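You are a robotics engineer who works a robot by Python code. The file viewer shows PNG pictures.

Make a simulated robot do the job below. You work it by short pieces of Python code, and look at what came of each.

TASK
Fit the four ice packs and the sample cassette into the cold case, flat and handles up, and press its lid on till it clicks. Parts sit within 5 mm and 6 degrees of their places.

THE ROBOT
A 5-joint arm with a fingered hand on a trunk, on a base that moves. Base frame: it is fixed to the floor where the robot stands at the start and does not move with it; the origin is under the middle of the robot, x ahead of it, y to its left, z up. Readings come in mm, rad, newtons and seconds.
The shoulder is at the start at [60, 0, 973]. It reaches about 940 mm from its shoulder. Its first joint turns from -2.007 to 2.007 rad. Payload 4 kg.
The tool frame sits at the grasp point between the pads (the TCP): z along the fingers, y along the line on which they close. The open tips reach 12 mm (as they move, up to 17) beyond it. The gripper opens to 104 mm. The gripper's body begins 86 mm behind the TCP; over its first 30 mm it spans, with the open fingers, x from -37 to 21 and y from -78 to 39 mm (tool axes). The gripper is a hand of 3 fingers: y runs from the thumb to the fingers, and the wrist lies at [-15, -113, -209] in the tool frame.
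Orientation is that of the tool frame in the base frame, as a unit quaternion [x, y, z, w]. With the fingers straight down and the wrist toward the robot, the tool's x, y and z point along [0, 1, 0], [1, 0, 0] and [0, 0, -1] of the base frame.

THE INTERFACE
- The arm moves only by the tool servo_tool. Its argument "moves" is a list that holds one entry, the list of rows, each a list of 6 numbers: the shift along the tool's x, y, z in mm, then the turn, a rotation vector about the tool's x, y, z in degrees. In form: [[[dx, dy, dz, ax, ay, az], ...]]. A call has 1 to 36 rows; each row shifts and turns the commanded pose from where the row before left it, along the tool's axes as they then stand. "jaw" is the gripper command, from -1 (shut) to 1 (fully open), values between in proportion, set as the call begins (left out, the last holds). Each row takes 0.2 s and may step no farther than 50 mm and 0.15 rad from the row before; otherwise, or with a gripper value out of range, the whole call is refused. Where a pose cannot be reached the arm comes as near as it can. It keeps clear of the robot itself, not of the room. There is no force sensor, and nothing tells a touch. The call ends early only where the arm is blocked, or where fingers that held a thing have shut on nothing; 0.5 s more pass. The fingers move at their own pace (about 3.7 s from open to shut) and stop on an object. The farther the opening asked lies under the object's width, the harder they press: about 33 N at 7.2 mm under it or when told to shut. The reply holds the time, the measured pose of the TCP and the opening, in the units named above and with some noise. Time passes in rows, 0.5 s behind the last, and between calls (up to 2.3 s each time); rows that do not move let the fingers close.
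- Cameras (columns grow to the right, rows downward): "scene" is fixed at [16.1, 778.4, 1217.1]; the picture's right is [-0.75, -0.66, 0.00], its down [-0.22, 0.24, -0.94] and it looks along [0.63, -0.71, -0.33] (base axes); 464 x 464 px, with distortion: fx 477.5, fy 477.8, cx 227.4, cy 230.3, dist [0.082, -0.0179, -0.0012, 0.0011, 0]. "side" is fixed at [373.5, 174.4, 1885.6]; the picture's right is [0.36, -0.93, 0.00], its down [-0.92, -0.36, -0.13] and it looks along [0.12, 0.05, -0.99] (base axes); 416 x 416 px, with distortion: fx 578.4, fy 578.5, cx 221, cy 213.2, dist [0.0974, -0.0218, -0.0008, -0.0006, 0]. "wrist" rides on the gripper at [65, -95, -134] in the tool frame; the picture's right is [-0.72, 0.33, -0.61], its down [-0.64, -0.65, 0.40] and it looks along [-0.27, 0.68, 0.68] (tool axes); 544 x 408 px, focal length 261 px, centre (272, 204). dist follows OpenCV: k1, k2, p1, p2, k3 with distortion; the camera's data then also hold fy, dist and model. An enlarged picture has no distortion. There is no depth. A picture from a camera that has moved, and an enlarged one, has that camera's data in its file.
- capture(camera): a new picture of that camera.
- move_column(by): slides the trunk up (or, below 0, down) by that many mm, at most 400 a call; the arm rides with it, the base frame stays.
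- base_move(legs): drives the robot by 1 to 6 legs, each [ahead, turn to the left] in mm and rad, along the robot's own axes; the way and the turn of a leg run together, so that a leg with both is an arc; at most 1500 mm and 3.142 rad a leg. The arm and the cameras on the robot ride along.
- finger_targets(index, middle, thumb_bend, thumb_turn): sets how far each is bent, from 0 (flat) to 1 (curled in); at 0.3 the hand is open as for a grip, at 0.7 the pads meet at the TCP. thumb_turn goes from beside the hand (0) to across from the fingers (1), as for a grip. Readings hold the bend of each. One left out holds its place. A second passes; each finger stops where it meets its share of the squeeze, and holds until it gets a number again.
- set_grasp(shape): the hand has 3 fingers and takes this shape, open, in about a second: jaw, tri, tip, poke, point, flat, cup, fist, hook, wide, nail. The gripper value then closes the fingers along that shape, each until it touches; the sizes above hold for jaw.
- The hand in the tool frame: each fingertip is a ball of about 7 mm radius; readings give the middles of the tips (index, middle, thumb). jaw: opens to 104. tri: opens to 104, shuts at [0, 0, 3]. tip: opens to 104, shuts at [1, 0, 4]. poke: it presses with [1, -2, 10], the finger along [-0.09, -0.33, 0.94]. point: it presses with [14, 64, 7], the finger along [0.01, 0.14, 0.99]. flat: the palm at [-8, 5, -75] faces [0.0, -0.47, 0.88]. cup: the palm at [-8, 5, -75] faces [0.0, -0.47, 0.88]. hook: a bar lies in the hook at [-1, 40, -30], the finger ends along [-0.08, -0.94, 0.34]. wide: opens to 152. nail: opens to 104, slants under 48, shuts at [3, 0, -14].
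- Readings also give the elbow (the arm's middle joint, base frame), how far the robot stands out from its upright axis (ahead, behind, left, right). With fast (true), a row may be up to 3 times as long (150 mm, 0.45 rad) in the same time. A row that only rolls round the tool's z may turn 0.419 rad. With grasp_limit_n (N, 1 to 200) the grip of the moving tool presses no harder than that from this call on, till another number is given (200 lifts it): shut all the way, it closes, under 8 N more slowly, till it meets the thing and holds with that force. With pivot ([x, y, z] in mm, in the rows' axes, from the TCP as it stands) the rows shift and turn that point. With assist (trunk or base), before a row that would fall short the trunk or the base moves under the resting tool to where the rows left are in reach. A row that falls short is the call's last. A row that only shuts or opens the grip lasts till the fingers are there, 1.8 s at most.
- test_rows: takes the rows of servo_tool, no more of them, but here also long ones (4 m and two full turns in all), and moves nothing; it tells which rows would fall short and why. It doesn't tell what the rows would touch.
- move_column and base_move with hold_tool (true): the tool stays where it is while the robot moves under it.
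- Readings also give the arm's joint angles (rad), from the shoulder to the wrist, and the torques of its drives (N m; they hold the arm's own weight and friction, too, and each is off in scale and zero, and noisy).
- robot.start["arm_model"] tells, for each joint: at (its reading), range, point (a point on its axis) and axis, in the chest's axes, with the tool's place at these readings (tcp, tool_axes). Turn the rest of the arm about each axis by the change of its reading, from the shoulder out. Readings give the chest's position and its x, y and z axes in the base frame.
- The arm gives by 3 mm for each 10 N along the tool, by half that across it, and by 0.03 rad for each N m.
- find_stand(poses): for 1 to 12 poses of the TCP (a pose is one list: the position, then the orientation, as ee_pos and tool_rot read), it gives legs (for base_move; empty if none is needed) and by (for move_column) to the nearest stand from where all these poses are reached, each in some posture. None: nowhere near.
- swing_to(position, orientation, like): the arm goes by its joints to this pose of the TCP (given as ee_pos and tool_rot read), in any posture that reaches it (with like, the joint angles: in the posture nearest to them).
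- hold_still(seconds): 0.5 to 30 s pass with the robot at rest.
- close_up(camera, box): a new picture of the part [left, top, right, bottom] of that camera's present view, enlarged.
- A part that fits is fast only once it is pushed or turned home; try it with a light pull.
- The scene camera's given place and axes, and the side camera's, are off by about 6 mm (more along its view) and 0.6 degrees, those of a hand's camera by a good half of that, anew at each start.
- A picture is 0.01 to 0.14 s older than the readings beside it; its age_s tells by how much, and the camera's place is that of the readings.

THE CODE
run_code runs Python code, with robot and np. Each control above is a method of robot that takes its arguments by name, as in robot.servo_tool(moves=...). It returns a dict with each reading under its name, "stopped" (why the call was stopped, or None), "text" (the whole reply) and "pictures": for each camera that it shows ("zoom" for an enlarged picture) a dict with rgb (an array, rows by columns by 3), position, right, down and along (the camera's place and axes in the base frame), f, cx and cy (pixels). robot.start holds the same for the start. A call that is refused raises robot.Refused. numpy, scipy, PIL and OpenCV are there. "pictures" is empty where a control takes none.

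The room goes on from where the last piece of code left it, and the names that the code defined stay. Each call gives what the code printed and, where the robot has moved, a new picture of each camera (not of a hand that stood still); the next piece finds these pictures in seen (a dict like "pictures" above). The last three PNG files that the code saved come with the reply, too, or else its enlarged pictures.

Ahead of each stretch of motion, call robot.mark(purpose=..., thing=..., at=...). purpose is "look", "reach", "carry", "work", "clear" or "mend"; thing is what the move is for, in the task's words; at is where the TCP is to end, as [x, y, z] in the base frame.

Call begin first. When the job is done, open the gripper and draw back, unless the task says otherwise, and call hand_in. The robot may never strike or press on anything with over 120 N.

Request:
begin()

```text
The code runs in /workdir/runs/start0.
t: 0.0
ee_pos: [586.4, -336.1, 1018.5]
tool_rot: [0.884, 0.468, 0.002, -0.002]
opening: 103.8
shape: jaw
bend: [0.3, 0.3, 0.3, 0.97]
fingertips: [[5.8, 57.8, 3.1], [-11.5, 59.1, 3.9], [-0.3, -59.7, 2.3]]
joint angles: [0.592, 0.367, 0.0, 1.443, 0.0, 0.686, 0.007]
joint torques: [0.37, -16.5, 0.02, -11.53, 0.23, -0.59, 0.1]
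elbow: [188.1, -84.2, 1275.7]
trunk travel left (down, up): [-486.0, 504.0]
robot x, y, heading: [-0.4, 0.9, 0.0]
stands out: [649.0, 286.0, 326.0, 394.0]
chest position: [0.0, 0.2, 972.4]
chest axes: [[1.0, 0.0, 0.0], [0.0, 1.0, 0.0], [0.0, 0.0, 1.0]]
at 0 s; pictures: scene, wrist, side
```

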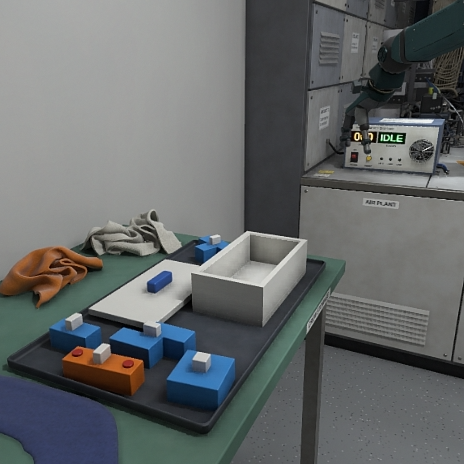

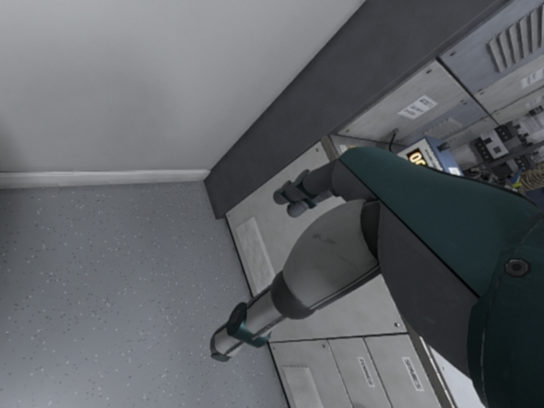

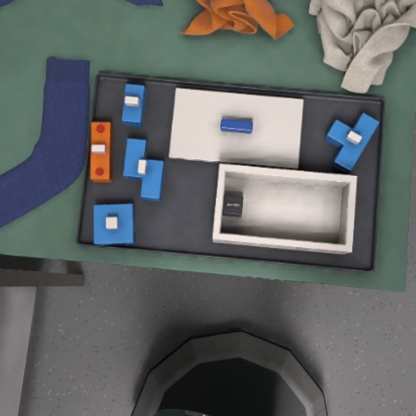

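```python
from PIL import Image
import json
print({k:(v if k not in('pictures',) else list(v)) for k,v in robot.start.items()})
for k,p in robot.start['pictures'].items():
    print(k,{a:(b if a!='rgb' else b.shape) for a,b in p.items()})
r=robot.close_up(camera='side',box=[70,60,390,290])
z=r['pictures']['zoom'];print({a:(b if a!='rgb' else b.shape) for a,b in z.items()})
Image.fromarray(z['rgb']).save('a.png')
r=robot.close_up(camera='side',box=[200,130,370,270])
z=r['pictures']['zoom']
Image.fromarray(z['rgb']).save('b.png')
r=robot.close_up(camera='scene',box=[0,200,340,450])
z=r['pictures']['zoom']
Image.fromarray(z['rgb']).save('c.png')
```

```text
{'stopped': None, 'text': 't: 0.0\nee_pos: [586.4, -336.1, 1018.5]\ntool_rot: [0.884, 0.468, 0.002, -0.002]\nopening: 103.8\nshape: jaw\nbend: [0.3, 0.3, 0.3, 0.97]\nfingertips: [[5.8, 57.8, 3.1], [-11.5, 59.1, 3.9], [-0.3, -59.7, 2.3]]\njoint angles: [0.592, 0.367, 0.0, 1.443, 0.0, 0.686, 0.007]\njoint torques: [0.37, -16.5, 0.02, -11.53, 0.23, -0.59, 0.1]\nelbow: [188.1, -84.2, 1275.7]\ntrunk travel left (down, up): [-486.0, 504.0]\nrobot x, y, heading: [-0.4, 0.9, 0.0]\nstands out: [649.0, 286.0, 326.0, 394.0]\nchest position: [0.0, 0.2, 972.4]\nchest axes: [[1.0, 0.0, 0.0], [0.0, 1.0, 0.0], [0.0, 0.0, 1.0]]', 't': 0.0, 'ee_pos': [586.4, -336.1, 1018.5], 'tool_rot': [0.884, 0.468, 0.002, -0.002], 'opening': 103.8, 'shape': 'jaw', 'bend': [0.3, 0.3, 0.3, 0.97], 'fingertips': [[5.8, 57.8, 3.1], [-11.5, 59.1, 3.9], [-0.3, -59.7, 2.3]], 'joint angles': [0.592, 0.367, 0.0, 1.443, 0.0, 0.686, 0.007], 'joint torques': [0.37, -16.5, 0.02, -11.53, 0.23, -0.59, 0.1], 'elbow': [188.1, -84.2, 1275.7], 'trunk travel left (down, up)': [-486.0, 504.0], 'robot x, y, heading': [-0.4, 0.9, 0.0], 'stands out': [649.0, 286.0, 326.0, 394.0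], 'chest position': [0.0, 0.2, 972.4], 'chest axes': [[1.0, 0.0, 0.0], [0.0, 1.0, 0.0], [0.0, 0.0, 1.0]], 'pictures': ['scene', 'wrist', 'side'], 'arm_model': {'at': [0.59202, 0.36617, 0.0, 1.44304, 0.0, 0.68644, 0.00663], 'range': [[-1.95477, 1.95477], [-0.31416, 2.70526], [0.0, 0.0], [0.03491, 2.56563], [0.0, 0.0], [-2.00713, 2.00713], [-3.00197, 3.00197]], 'point': [[60.0, 0.0, -99.9], [60.0, 0.0, 0.1], [90.2, -20.3, 95.1], [189.7, -87.3, 303.6], [288.6, -153.7, 313.1], [483.0, -284.5, 256.1], [518.0, -308.0, 200.2]], 'axis': [[0.0, 0.0, -1.0], [0.558, 0.8298, 0.0], [0.0, 0.0, 0.0], [0.558, 0.8298, 0.0], [0.0, 0.0, 0.0], [0.558, 0.8298, 0.0], [0.4995, -0.3359, -0.7986]], 'slides': [False, False, False, False, False, False, False], 'tcp': [585.8, -335.1, 47.0], 'tool_axes': [[0.5623, 0.8269, 0.004], [0.8269, -0.5623, 0.0001], [0.0023, 0.0032, -1.0]]}}
scene {'position': array([  16.1,  778.4, 1217.1]), 'right': array([-0.7476, -0.6641,  0.    ]), 'down': array([-0.2176,  0.245 , -0.9448]), 'along': array([ 0.6275, -0.7064, -0.3277]), 'f': 477.5, 'cx': 227.4, 'cy': 230.3, 'fy': 477.8, 'dist': array([ 0.082 , -0.0179, -0.0012,  0.0011,  0.    ]), 'model': 'radial', 'age_s': 0.028, 'rgb': (464, 464, 3)}
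wrist {'position': array([ 543.7, -226.4, 1153.7]), 'right': array([-0.1372, -0.78  ,  0.6105]), 'down': array([-0.8987, -0.1612, -0.408 ]), 'along': array([ 0.4166, -0.6046, -0.6789]), 'f': 260.7, 'cx': 272.0, 'cy': 204.0, 'age_s': 0.053, 'rgb': (408, 544, 3)}
side {'position': array([ 373.5,  174.4, 1885.6]), 'right': array([ 0.3648, -0.9311,  0.    ]), 'down': array([-0.9236, -0.3618, -0.1269]), 'along': array([ 0.1182,  0.0463, -0.9919]), 'f': 578.4, 'cx': 221.0, 'cy': 213.2, 'fy': 578.5, 'dist': array([ 0.0974, -0.0218, -0.0008, -0.0006,  0.    ]), 'model': 'radial', 'age_s': 0.03, 'rgb': (416, 416, 3)}
{'position': array([ 373.5,  174.4, 1885.6]), 'right': array([ 0.3648, -0.9311,  0.    ]), 'down': array([-0.9236, -0.3618, -0.1269]), 'along': array([ 0.1182,  0.0463, -0.9919]), 'f': 757.8, 'cx': 196.3, 'cy': 257.3, 'age_s': 0.03, 'rgb': (416, 416, 3)}
at 0 s; pictures: a.png, b.png, c.png
```

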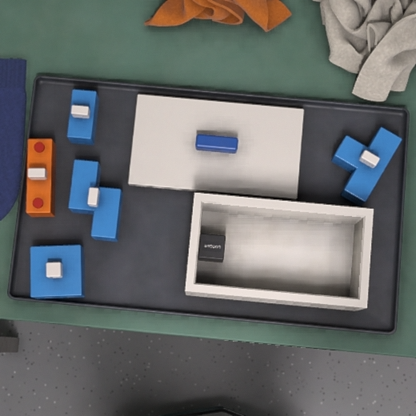

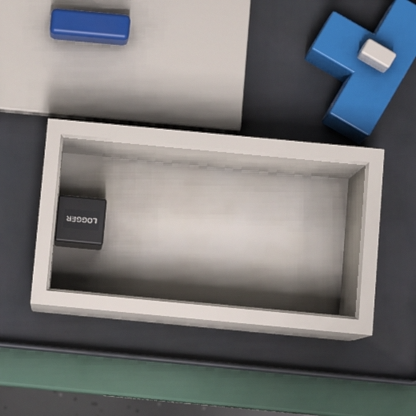

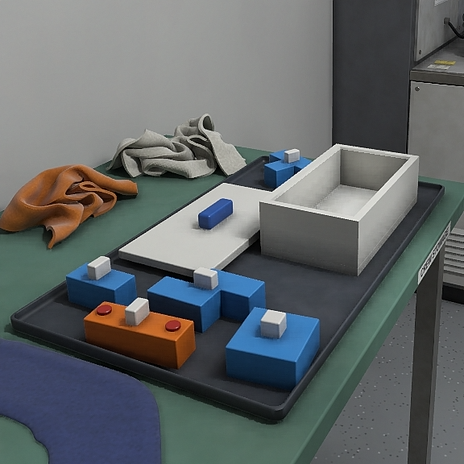

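```python
Z={}
def zoom(name,cam,box,scale=2):
    r=robot.close_up(camera=cam,box=box)
    z=r['pictures']['zoom'];Z[name]=z
    im=Image.fromarray(z['rgb']);im=im.resize((im.width*scale,im.height*scale),Image.LANCZOS);im.save(name+'.png')
    print(name,z['f'],z['cx'],z['cy'],z['rgb'].shape)
    return z
zoom('s_left','side',[75,75,175,175])
zoom('s_left2','side',[75,150,175,250])
zoom('s_T','side',[305,95,395,185])
```

```text
s_left 2421.5 607.2 574.5 (416, 416, 3)
s_left2 2409.3 605.7 262.6 (416, 416, 3)
s_T 2688.0 -387.1 545.8 (416, 416, 3)
at 0 s; pictures: s_left.png, s_left2.png, s_T.png
```

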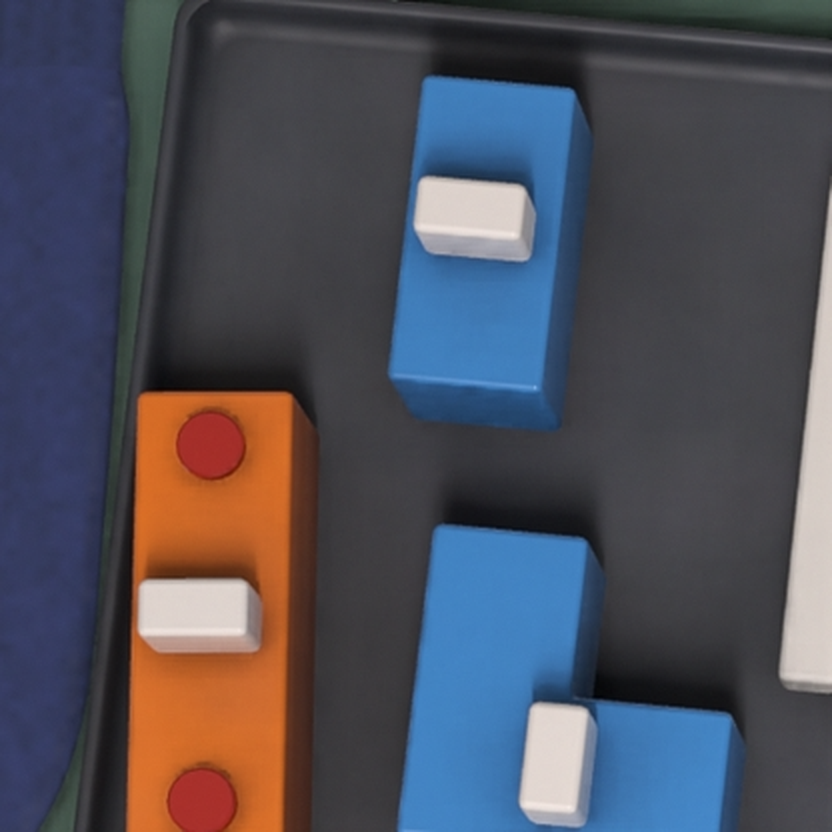

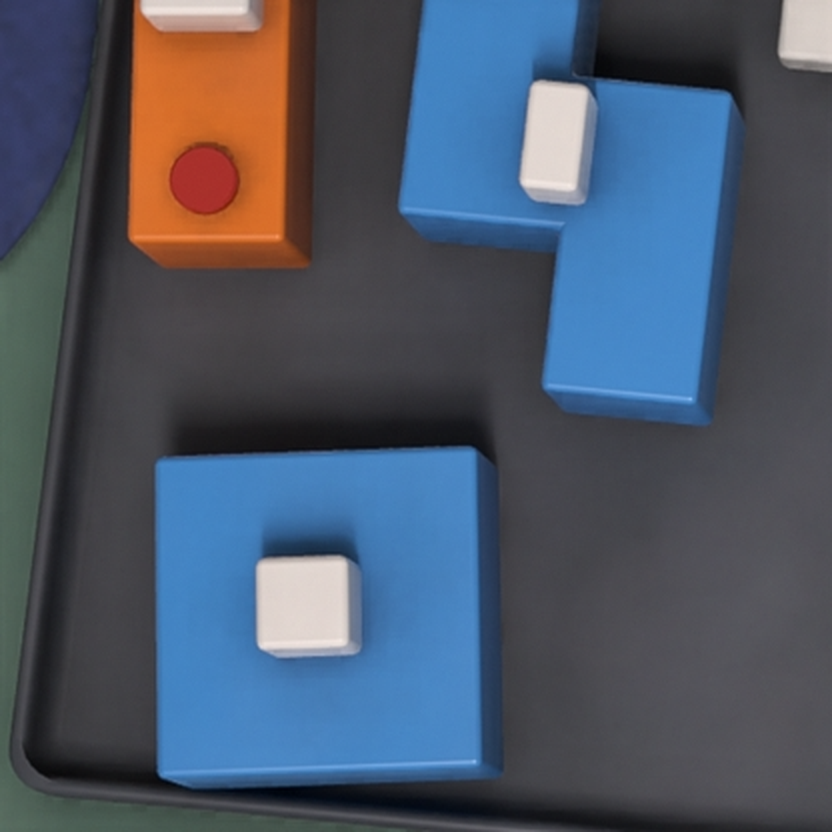

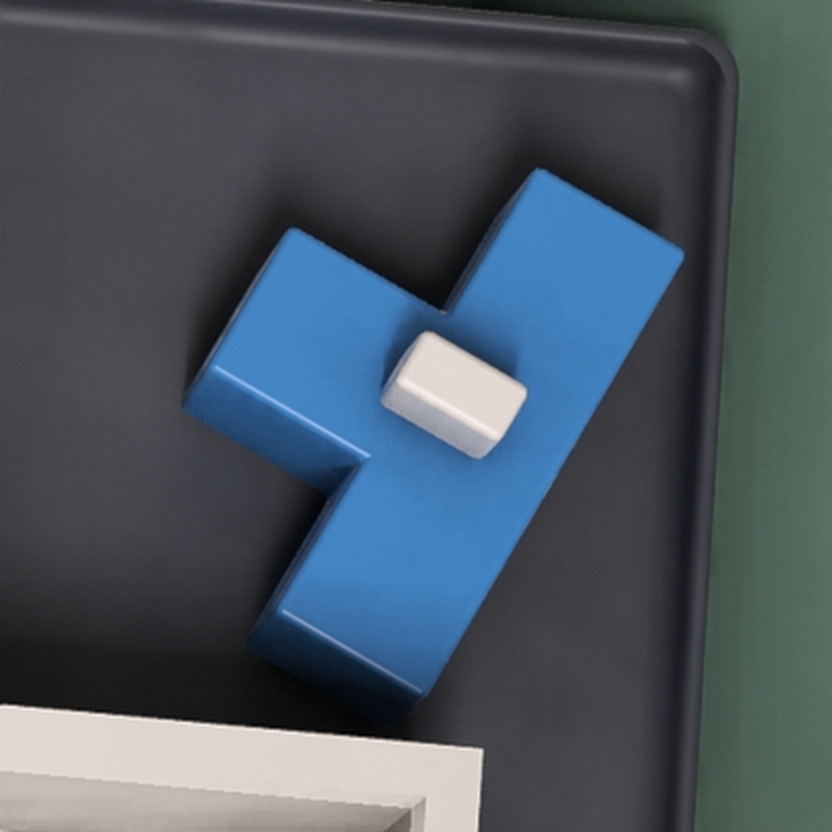

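```python
zoom('c_left','scene',[40,295,160,415])
zoom('c_left2','scene',[125,300,245,420])
zoom('c_case','scene',[180,210,320,350])
```

```text
c_left 1869.4 725.1 -250.5 (464, 464, 3)
c_left2 1853.0 395.7 -266.6 (464, 464, 3)
c_case 1587.3 157.3 67.6 (464, 464, 3)
at 0 s; pictures: c_left.png, c_left2.png, c_case.png
```

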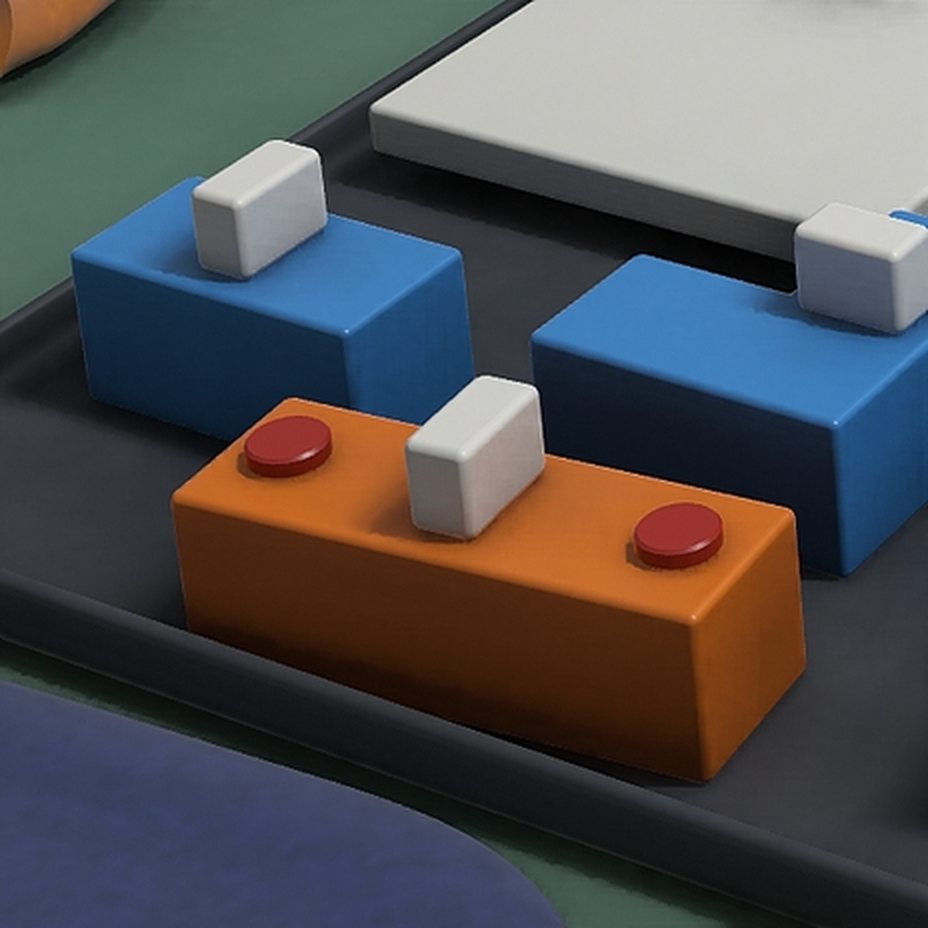

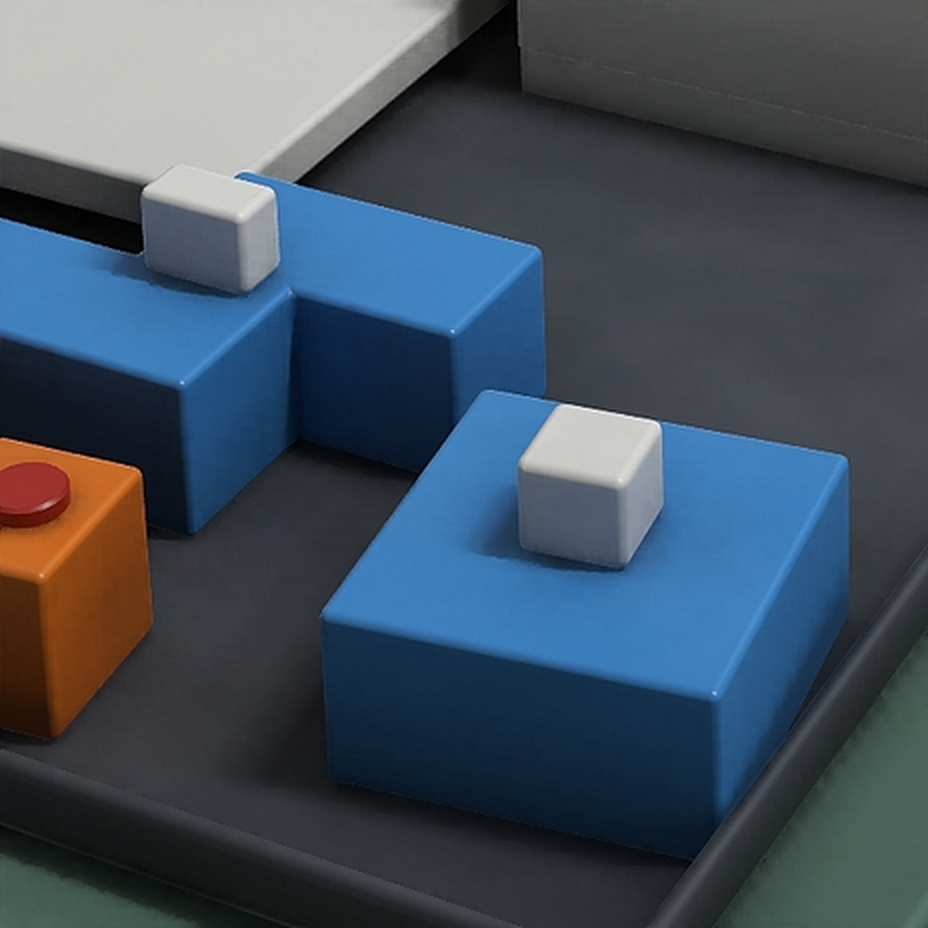

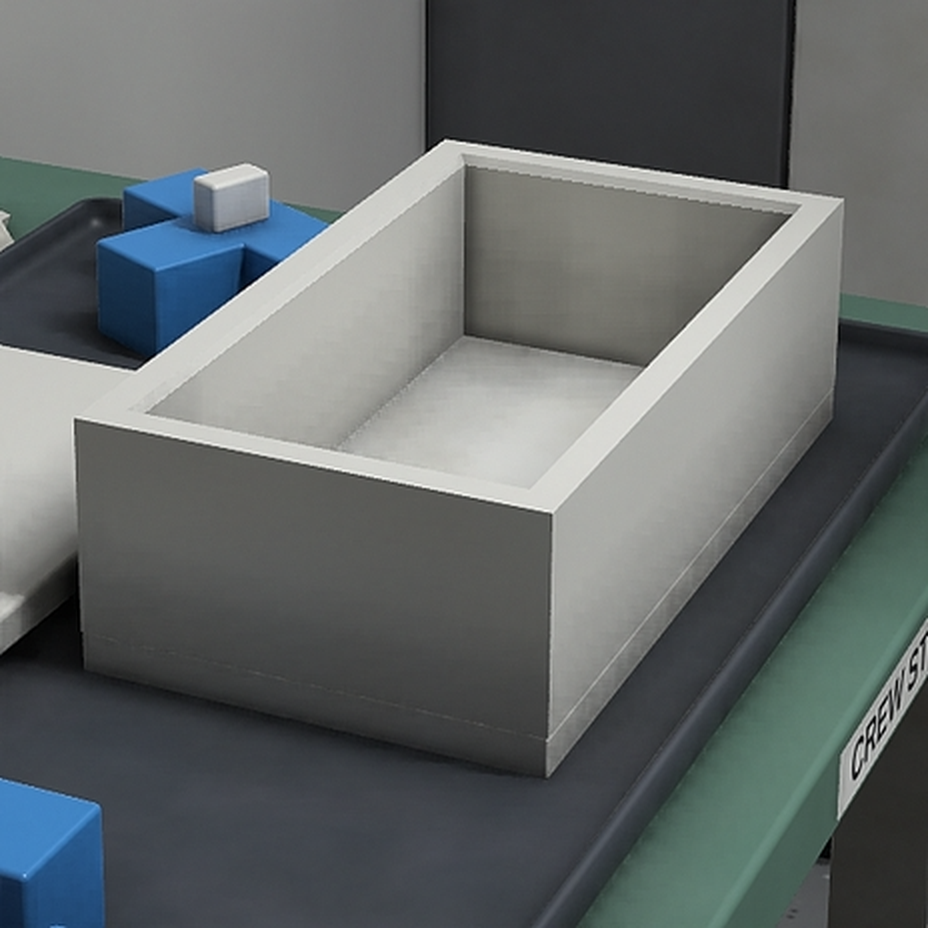

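```python
zoom('s_case','side',[205,130,365,290])
zoom('s_lid','side',[160,55,310,205])
zoom('c_lid','scene',[80,230,210,360])
```

```text
s_case 1507.0 42.1 216.0 (416, 416, 3)
s_lid 1607.0 169.1 437.3 (416, 416, 3)
c_lid 1713.1 525.7 1.0 (464, 464, 3)
at 0 s; pictures: s_case.png, s_lid.png, c_lid.png
```

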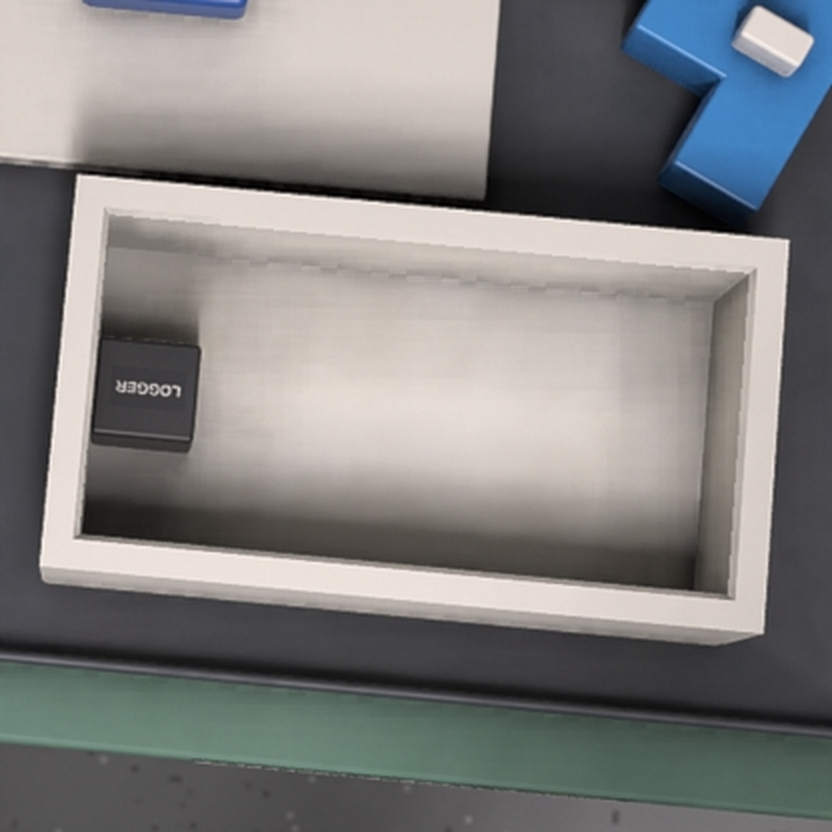

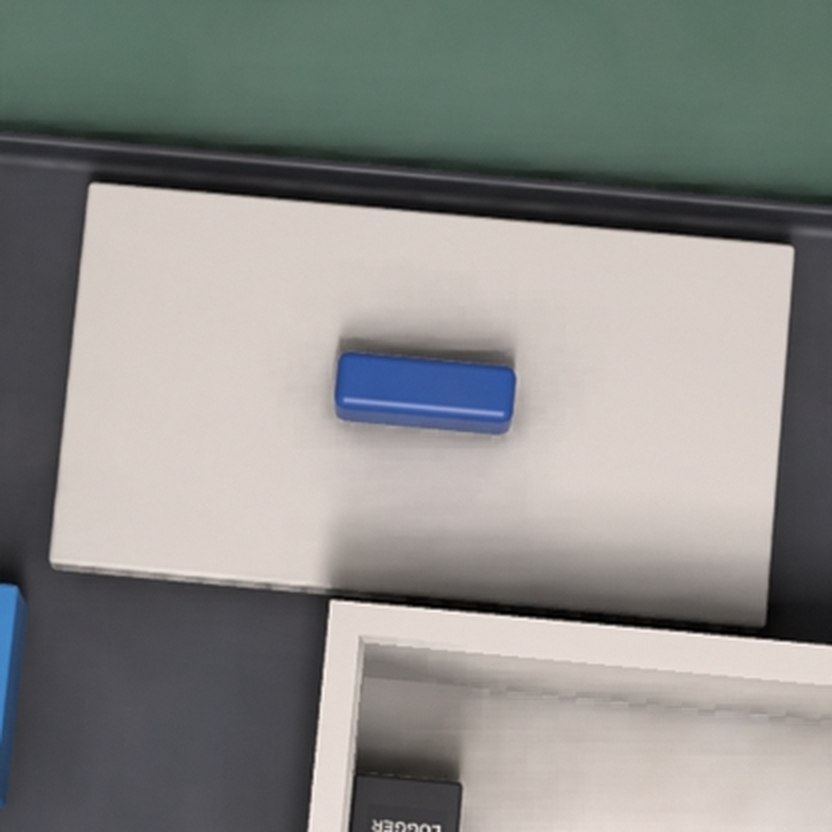

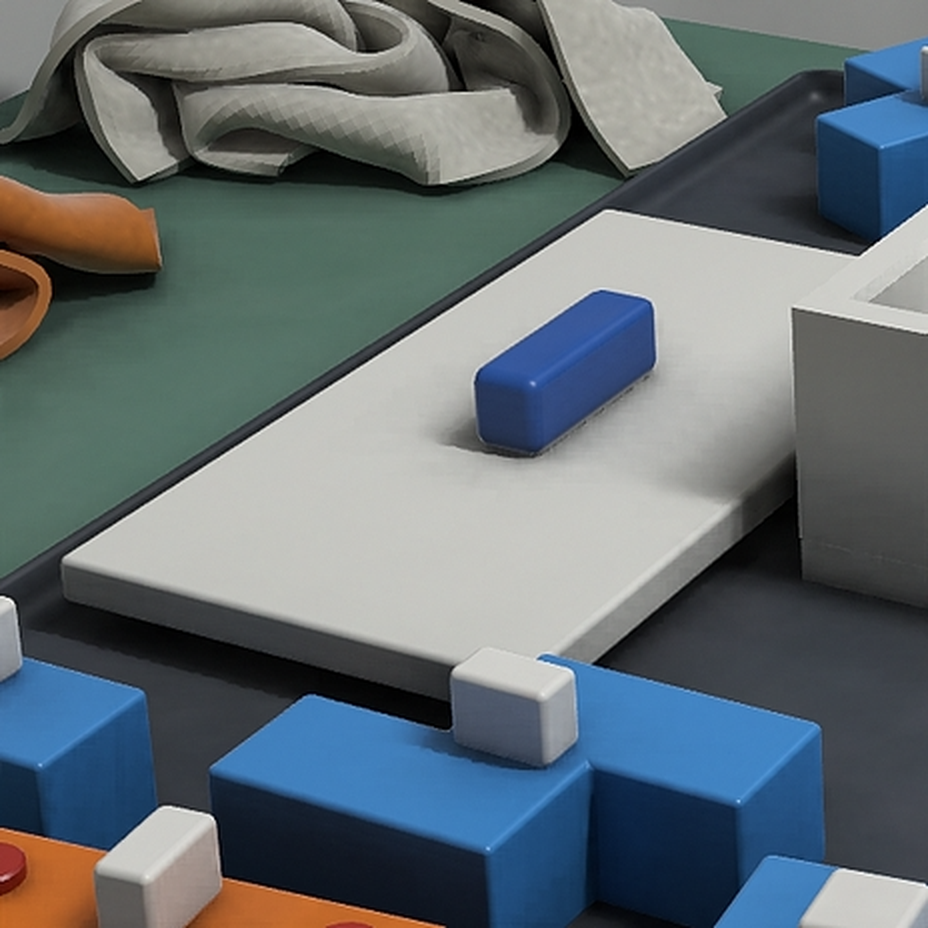

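```python
zoom('s_caseL','side',[200,158,290,248])
zoom('s_caseR','side',[280,167,370,257])
zoom('c_T','scene',[180,215,260,295])
```

```text
s_caseL 2675.4 97.1 255.0 (416, 416, 3)
s_caseR 2677.9 -271.5 213.6 (416, 416, 3)
c_T 2771.1 274.8 88.6 (464, 464, 3)
at 0 s; pictures: s_caseL.png, s_caseR.png, c_T.png
```

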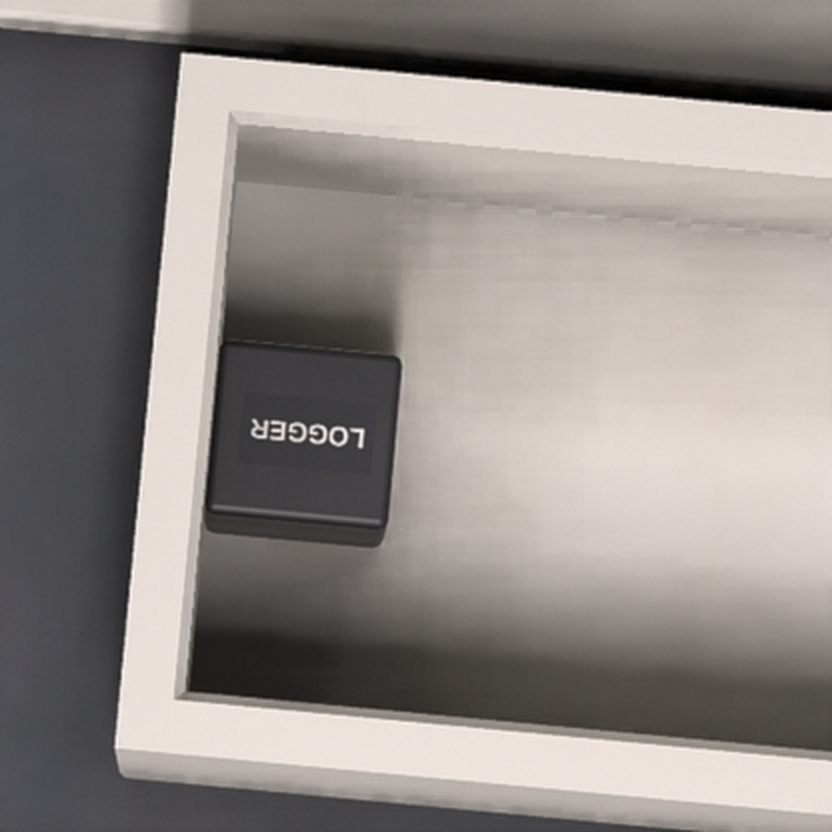

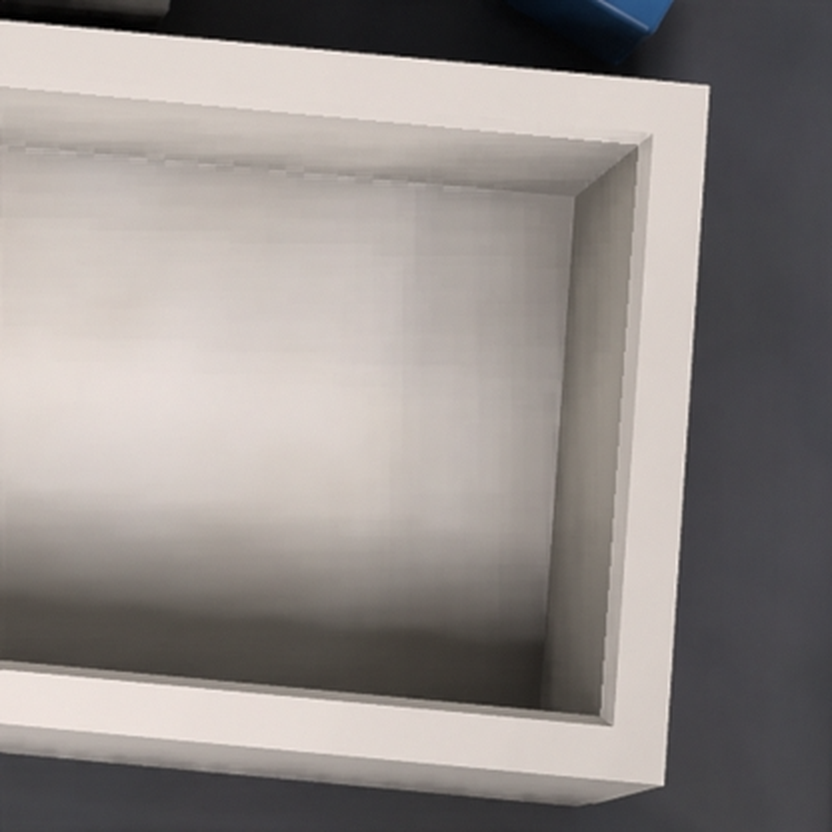

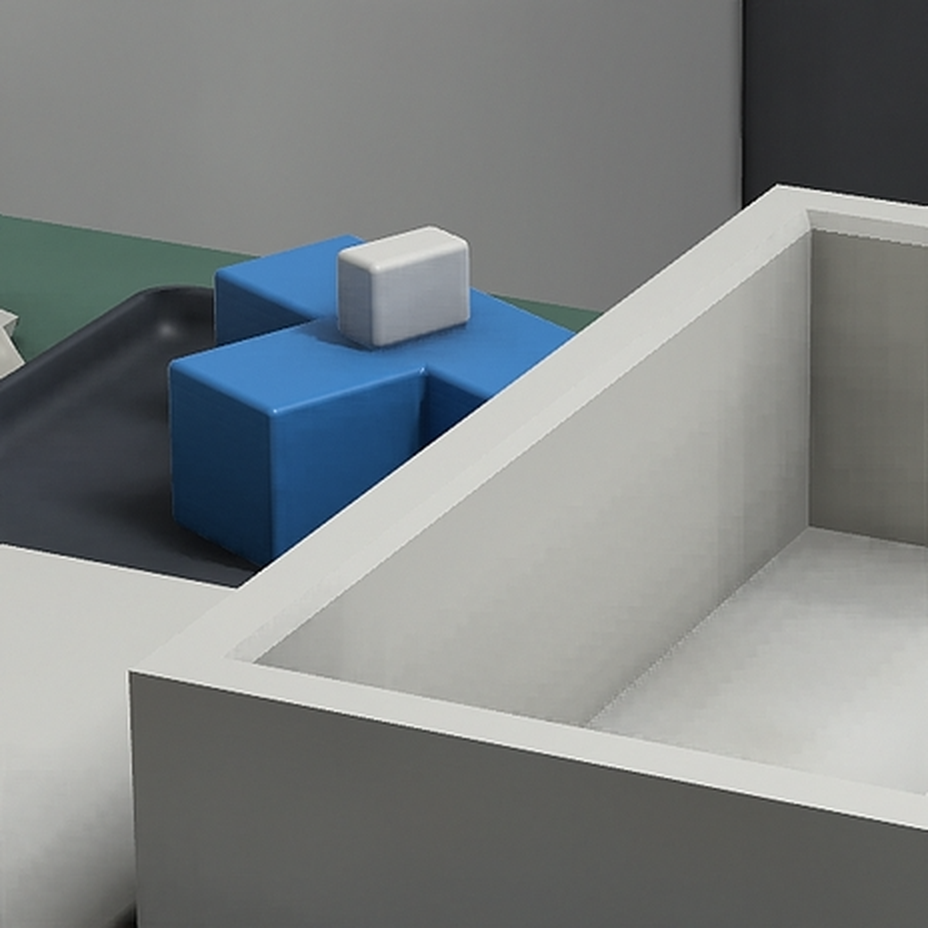

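```python
np.set_printoptions(precision=1,suppress=True,linewidth=150)
def ray(z,u,v,s=2):
    if isinstance(z,str): z=Z[z]
    d=np.array(z['along'])+np.array(z['right'])*(u/s-z['cx'])/z['f']+np.array(z['down'])*(v/s-z['cy'])/z['f']
    return np.array(z['position'],float),d/np.linalg.norm(d)
def tri(*rs):
    A=np.zeros((3,3));b=np.zeros(3)
    for o,d in rs:
        M=np.eye(3)-np.outer(d,d);A+=M;b+=M@o
    p=np.linalg.solve(A,b)
    return p,[np.linalg.norm(np.cross(p-o,d)) for o,d in rs]
def onz(r,h):
    o,d=r;return o+d*(h-o[2])/d[2]
pairs={
'case_FL':(('s_caseL',181,53),('c_case',75,419)),
'case_NL':(('s_caseL',115,746),('c_case',553,514)),
'case_FR':(('s_caseR',710,86),('c_case',446,139)),
'case_NR':(('s_caseR',664,785),('c_case',844,198)),
'case_NLb':(('s_caseL',122,778),('c_case',548,778)),
'case_floorFR':(('s_caseR',575,197),('c_case',465,335)),
'dom_FL':(('s_left',424,75),('c_left',71,252)),
'dom_FR':(('s_left',575,87),('c_left',192,176)),
'dom_NL':(('s_left',389,377),('c_left',346,334)),
'dom_NR':(('s_left',541,389),('c_left',461,250)),
'cas_FL':(('s_left',139,393),('c_left',172,495)),
'cas_FR':(('s_left',293,392),('c_left',291,397)),
'cas_NL':(('s_left2',128,238),('c_left',695,622)),
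'cas_NR':(('s_left2',283,238),('c_left',796,509)),
'cas_NRb':(('s_left2',311,268),('c_left',806,668)),
'cas_NLb':(('s_left2',160,268),('c_left',709,782)),
'S_FL':(('s_left',435,524),('c_left',531,335)),
'S_FR':(('s_left',587,537),('c_left',641,254)),
'S_ML':(('s_left2',399,209),('c_left2',182,386)),
'S_NL':(('s_left2',542,387),('c_left2',453,335)),
'S_NR':(('s_left2',694,401),('c_left2',542,249)),
'O_FL':(('s_left2',156,459),('c_left2',321,614)),
'O_FR':(('s_left2',476,446),('c_left2',484,390)),
'O_NL':(('s_left2',158,776),('c_left2',715,698)),
'O_NR':(('s_left2',481,765),('c_left2',849,456)),
'T_stem1':(('s_T',292,227),('c_T',169,362)),
'T_stem2':(('s_T',215,367),('c_T',273,412)),
'T_in':(('s_T',369,458),('c_T',423,370)),
'T_top1':(('s_T',537,167),('c_T',215,270)),
'lid_FL':(('s_lid',89,183),('c_lid',61,560)),
'lid_FR':(('s_lid',795,245),('c_lid',609,209)),
}
P={}
for k,(a,b) in pairs.items():
    p,e=tri(ray(*a),ray(*b));P[k]=p;print(k,p,np.round(e,1))
def d(a,b): v=P[b]-P[a];print(a,b,round(np.linalg.norm(v),1),round(np.degrees(np.arctan2(v[1],v[0])),1))
for a,b in [('case_NL','case_FL'),('case_NR','case_FR'),('case_FL','case_FR'),('case_NL','case_NR'),('dom_NL','dom_FL'),('dom_NL','dom_NR'),('cas_NL','cas_FL'),('cas_NL','cas_NR'),('O_NL','O_FL'),('O_NL','O_NR'),('lid_FL','lid_FR')]: d(a,b)
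```

```text
case_FL [572.2 253.4 875. ] [4.4 4.4]
case_NL [442.9 216.6 875.7] [4.3 4.3]
case_FR [638.9  19.4 876.2] [4.6 4.6]
case_NR [509.5 -17.1 877. ] [4.4 4.4]
case_NLb [442.6 216.2 802.1] [4.4 4.4]
case_floorFR [623.6  27.5 813.7] [5. 5.]
dom_FL [658.3 474.9 833.2] [4.4 4.4]
dom_FR [668.2 442.3 832.8] [4.3 4.3]
dom_NL [590.7 455.5 833.1] [4.2 4.2]
dom_NR [600.5 422.9 833.2] [4.2 4.2]
cas_FL [567.1 506.1 833.3] [4.1 4.1]
cas_FR [579.9 474.3 832.8] [4.2 4.2]
cas_NL [467.9 467.5 833.4] [4.3 4.3]
cas_NR [480.5 435.6 833.6] [4.2 4.2]
cas_NRb [480.1 435.6 800.4] [3.8 3.8]
cas_NLb [467.3 467.3 801.1] [4.1 4.1]
S_FL [563.1 432.9 833.8] [4.3 4.3]
S_FR [572.6 400.4 833.3] [4.5 4.5]
S_ML [495.8 414.1 833.5] [4.3 4.3]
S_NL [470.3 369.5 833.8] [4.2 4.2]
S_NR [479.5 337.  834.1] [4.4 4.4]
O_FL [424.7 442.7 833.9] [4. 4.]
O_FR [452.9 378.2 833.6] [4.2 4.2]
O_NL [360.3 415.2 834. ] [3.9 3.9]
O_NR [388.  350.4 834.3] [4.1 4.1]
T_stem1 [736.5  84.7 834.6] [4.7 4.7]
T_stem2 [704.   89.3 834.1] [4.6 4.6]
T_in [697.8  54.3 833.9] [4.5 4.5]
T_top1 [765.9  42.9 834.9] [4.9 4.9]
lid_FL [689.4 387.9 819.1] [4.5 4.5]
lid_FR [756.2 154.2 819.7] [5.2 5.2]
case_NL case_FL 134.4 15.9
case_NR case_FR 134.4 15.8
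case_FL case_FR 243.3 -74.1
case_NL case_NR 243.1 -74.1
dom_NL dom_FL 70.3 16.0
dom_NL dom_NR 34.0 -73.3
cas_NL cas_FL 106.4 21.3
cas_NL cas_NR 34.3 -68.5
O_NL O_FL 70.0 23.1
O_NL O_NR 70.6 -66.9
lid_FL lid_FR 243.1 -74.0
at 0 s; pictures: none, as the robot has not moved
```

```python
import time
zoom('c_hand','scene',[315,70,415,170])
zoom('w_hand','wrist',[180,130,420,370])
zoom('s_base','side',[100,200,416,416])
```

```text
c_hand 2241.8 -404.8 742.3 (464, 464, 3)
w_hand 443.2 224.4 125.8 (408, 544, 3)
s_base 767.5 159.7 125.4 (416, 416, 3)
at 0 s; pictures: c_hand.png, w_hand.png, s_base.png
```

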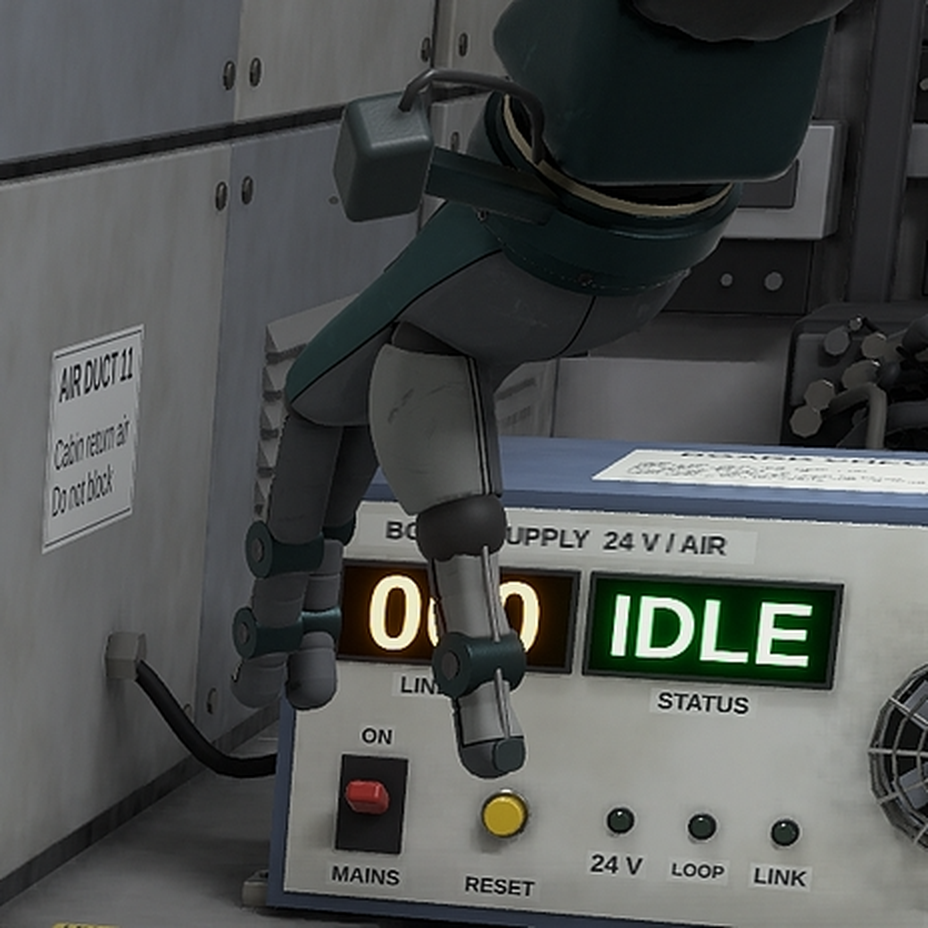

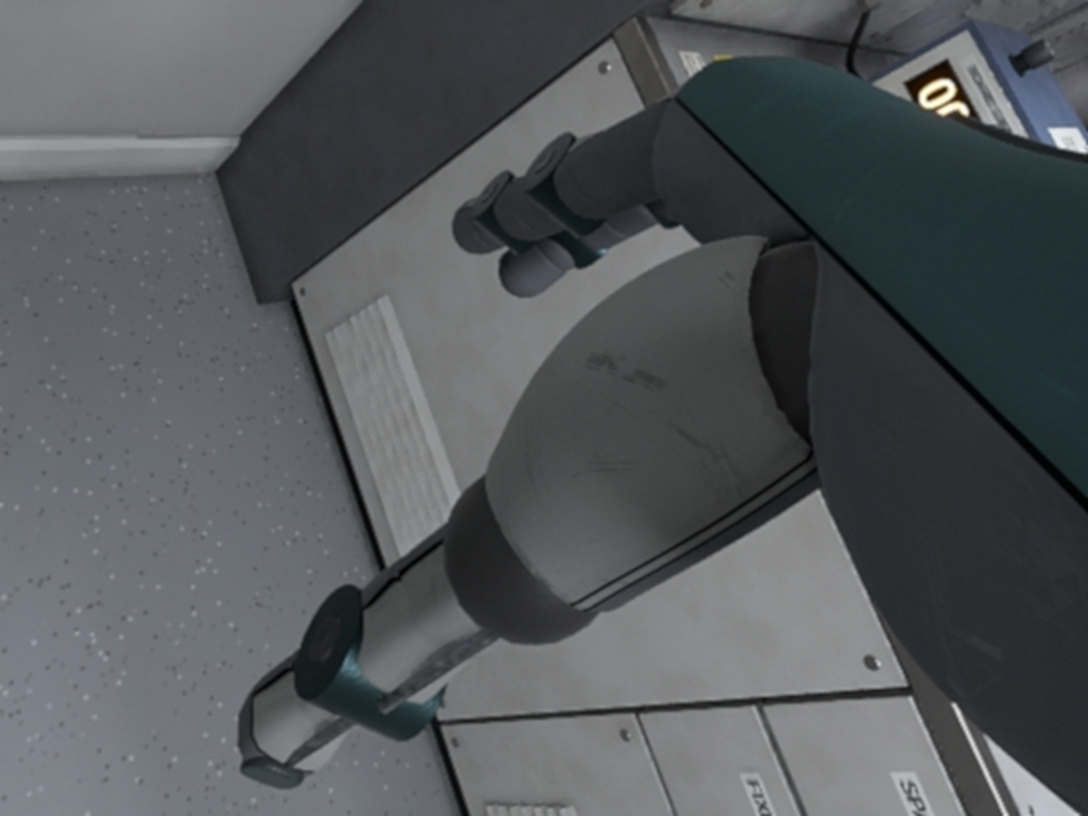

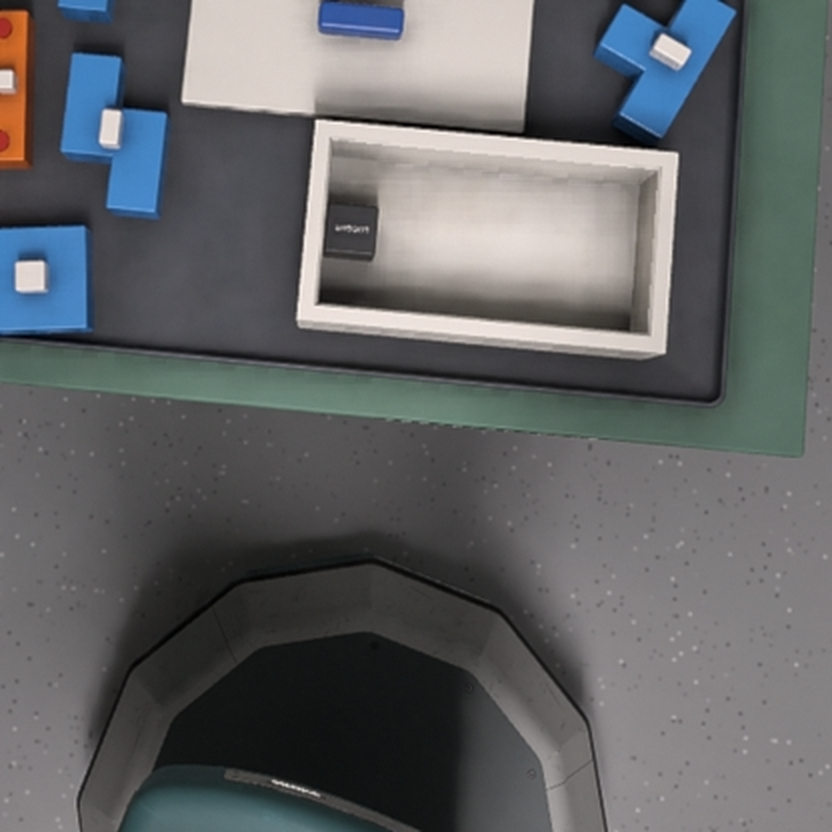

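```python
import cv2
from scipy.spatial.transform import Rotation as Rot
TH=np.radians(15.9)
V=np.array([np.cos(TH),np.sin(TH),0]);U=np.array([np.sin(TH),-np.cos(TH),0]);W=np.array([0,0,1.])
def uv(p): return np.array([np.dot(p,U),np.dot(p,V),p[2]])
def xyz(u,v,z): return u*U+v*V+z*W
def rayd(p,u,v):
    if 'dist' in p:
        K=np.array([[p['f'],0,p['cx']],[0,p['fy'],p['cy']],[0,0,1]])
        x,y=cv2.undistortPoints(np.array([[[u,v]]],float),K,np.array(p['dist']))[0,0]
    else: x,y=(u-p['cx'])/p['f'],(v-p['cy'])/p['f']
    d=p['along']+x*p['right']+y*p['down'];return np.array(p['position']),d/np.linalg.norm(d)
S0=robot.start['pictures']
print('table corner',uv(onz(ray('s_base',803,457),797)),uv(onz(ray('s_base',0,383),797)),uv(onz(rayd(S0['scene'],346,262),797)))
for q in [(372,560),(500,610),(588,718),(607,830),(235,582),(132,667),(78,800)]:
    print('base',[ (h,onz(ray('s_base',*q),h)[:2]) for h in (100,200,300)])
for q in [(170,767),(260,772),(350,800),(420,830),(125,820)]:
    print('top',[ (h,onz(ray('s_base',*q),h)[:2]) for h in (700,900,1100)])
print('wall corner',uv(onz(rayd(S0['wrist'],203,181),0)),uv(onz(rayd(S0['wrist'],0,188),0)))
for q in [(215,219),(226,219),(268,343),(288,406)]: print('cab',uv(onz(rayd(S0['wrist'],*q),0)))
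for q in [(326,345),(462,377)]: print('cab s',uv(onz(rayd(S0['scene'],*q),0)))
for q in [(83,272),(83,286),(0,270),(0,285),(35,290),(22,410)]: print('left',[ (h,uv(onz(rayd(S0['side'],*q),h))[:2]) for h in (0,400,750)])
zoom('s_leg','side',[0,220,196,416])
zoom('c_leg','scene',[250,250,464,464])
zoom('s_tr','side',[266,0,416,150])
```

```text
table corner [273.6 432.8 797. ] [-294.6  430.2  797. ] [266.9 420.6 797. ]
base [(100, array([276.4,  71.8])), (200, array([281.8,  77.5])), (300, array([287.3,  83.3]))]
base [(100, array([277.4, -84.1])), (200, array([282.7, -69.6])), (300, array([288.1, -55.2]))]
base [(100, array([ 201.8, -218.5])), (200, array([ 211.4, -196.5])), (300, array([ 221.1, -174.5]))]
base [(100, array([  95.4, -280.1])), (200, array([ 111. , -254.7])), (300, array([ 126.5, -229.2]))]
base [(100, array([196.3, 208.4])), (200, array([206.2, 206.5])), (300, array([216.2, 204.6]))]
base [(100, array([ 66. , 282.1])), (200, array([ 83.2, 276. ])), (300, array([100.4, 270. ]))]
base [(100, array([-90.6, 283.3])), (200, array([-64.6, 277.2])), (300, array([-38.6, 271.1]))]
top [(700, array([112.3, 191.9])), (900, array([156.4, 188.9])), (1100, array([200.4, 186. ]))]
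top [(700, array([133.5, 128. ])), (900, array([174. , 135.8])), (1100, array([214.5, 143.6]))]
top [(700, array([139.2,  58.2])), (900, array([178.7,  77.8])), (1100, array([218.3,  97.4]))]
top [(700, array([138.2,   2. ])), (900, array([177.9,  31. ])), (1100, array([217.6,  60.1]))]
top [(700, array([ 64.8, 208.7])), (900, array([116.9, 202.9])), (1100, array([169. , 197.1]))]
wall corner [1105.3 1044.1    0. ] [ 328.9 1043.1    0. ]
cab [1104.5  817.4    0. ]
cab [1170.8  808.     0. ]
cab [1176.8  150.     0. ]
cab [1172.3 -129.6    0. ]
cab s [1170.6  650.5    0. ]
cab s [1188.7  100.6    0. ]
left [(0, array([-513. ,  414.3])), (400, array([-418. ,  412.8])), (750, array([-334.9,  411.4]))]
left [(0, array([-507.1,  370. ])), (400, array([-413.4,  377.8])), (750, array([-331.4,  384.7]))]
left [(0, array([-774.7,  396.9])), (400, array([-624.2,  399. ])), (750, array([-492.6,  400.9]))]
left [(0, array([-767.6,  349.8])), (400, array([-618.6,  362. ])), (750, array([-488.3,  372.6]))]
left [(0, array([-656.4,  343.8])), (400, array([-531. ,  357.2])), (750, array([-421.3,  369. ]))]
left [(0, array([-641.4,  -21.8])), (400, array([-519.2,   69.2])), (750, array([-412.3,  148.8]))]
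s_leg 1241.3 468.2 -14.6 (416, 416, 3)
c_leg 1053.7 -48.4 -43.0 (464, 464, 3)
s_tr 1621.7 -124.7 590.1 (416, 416, 3)
at 0 s; pictures: s_leg.png, c_leg.png, s_tr.png
```

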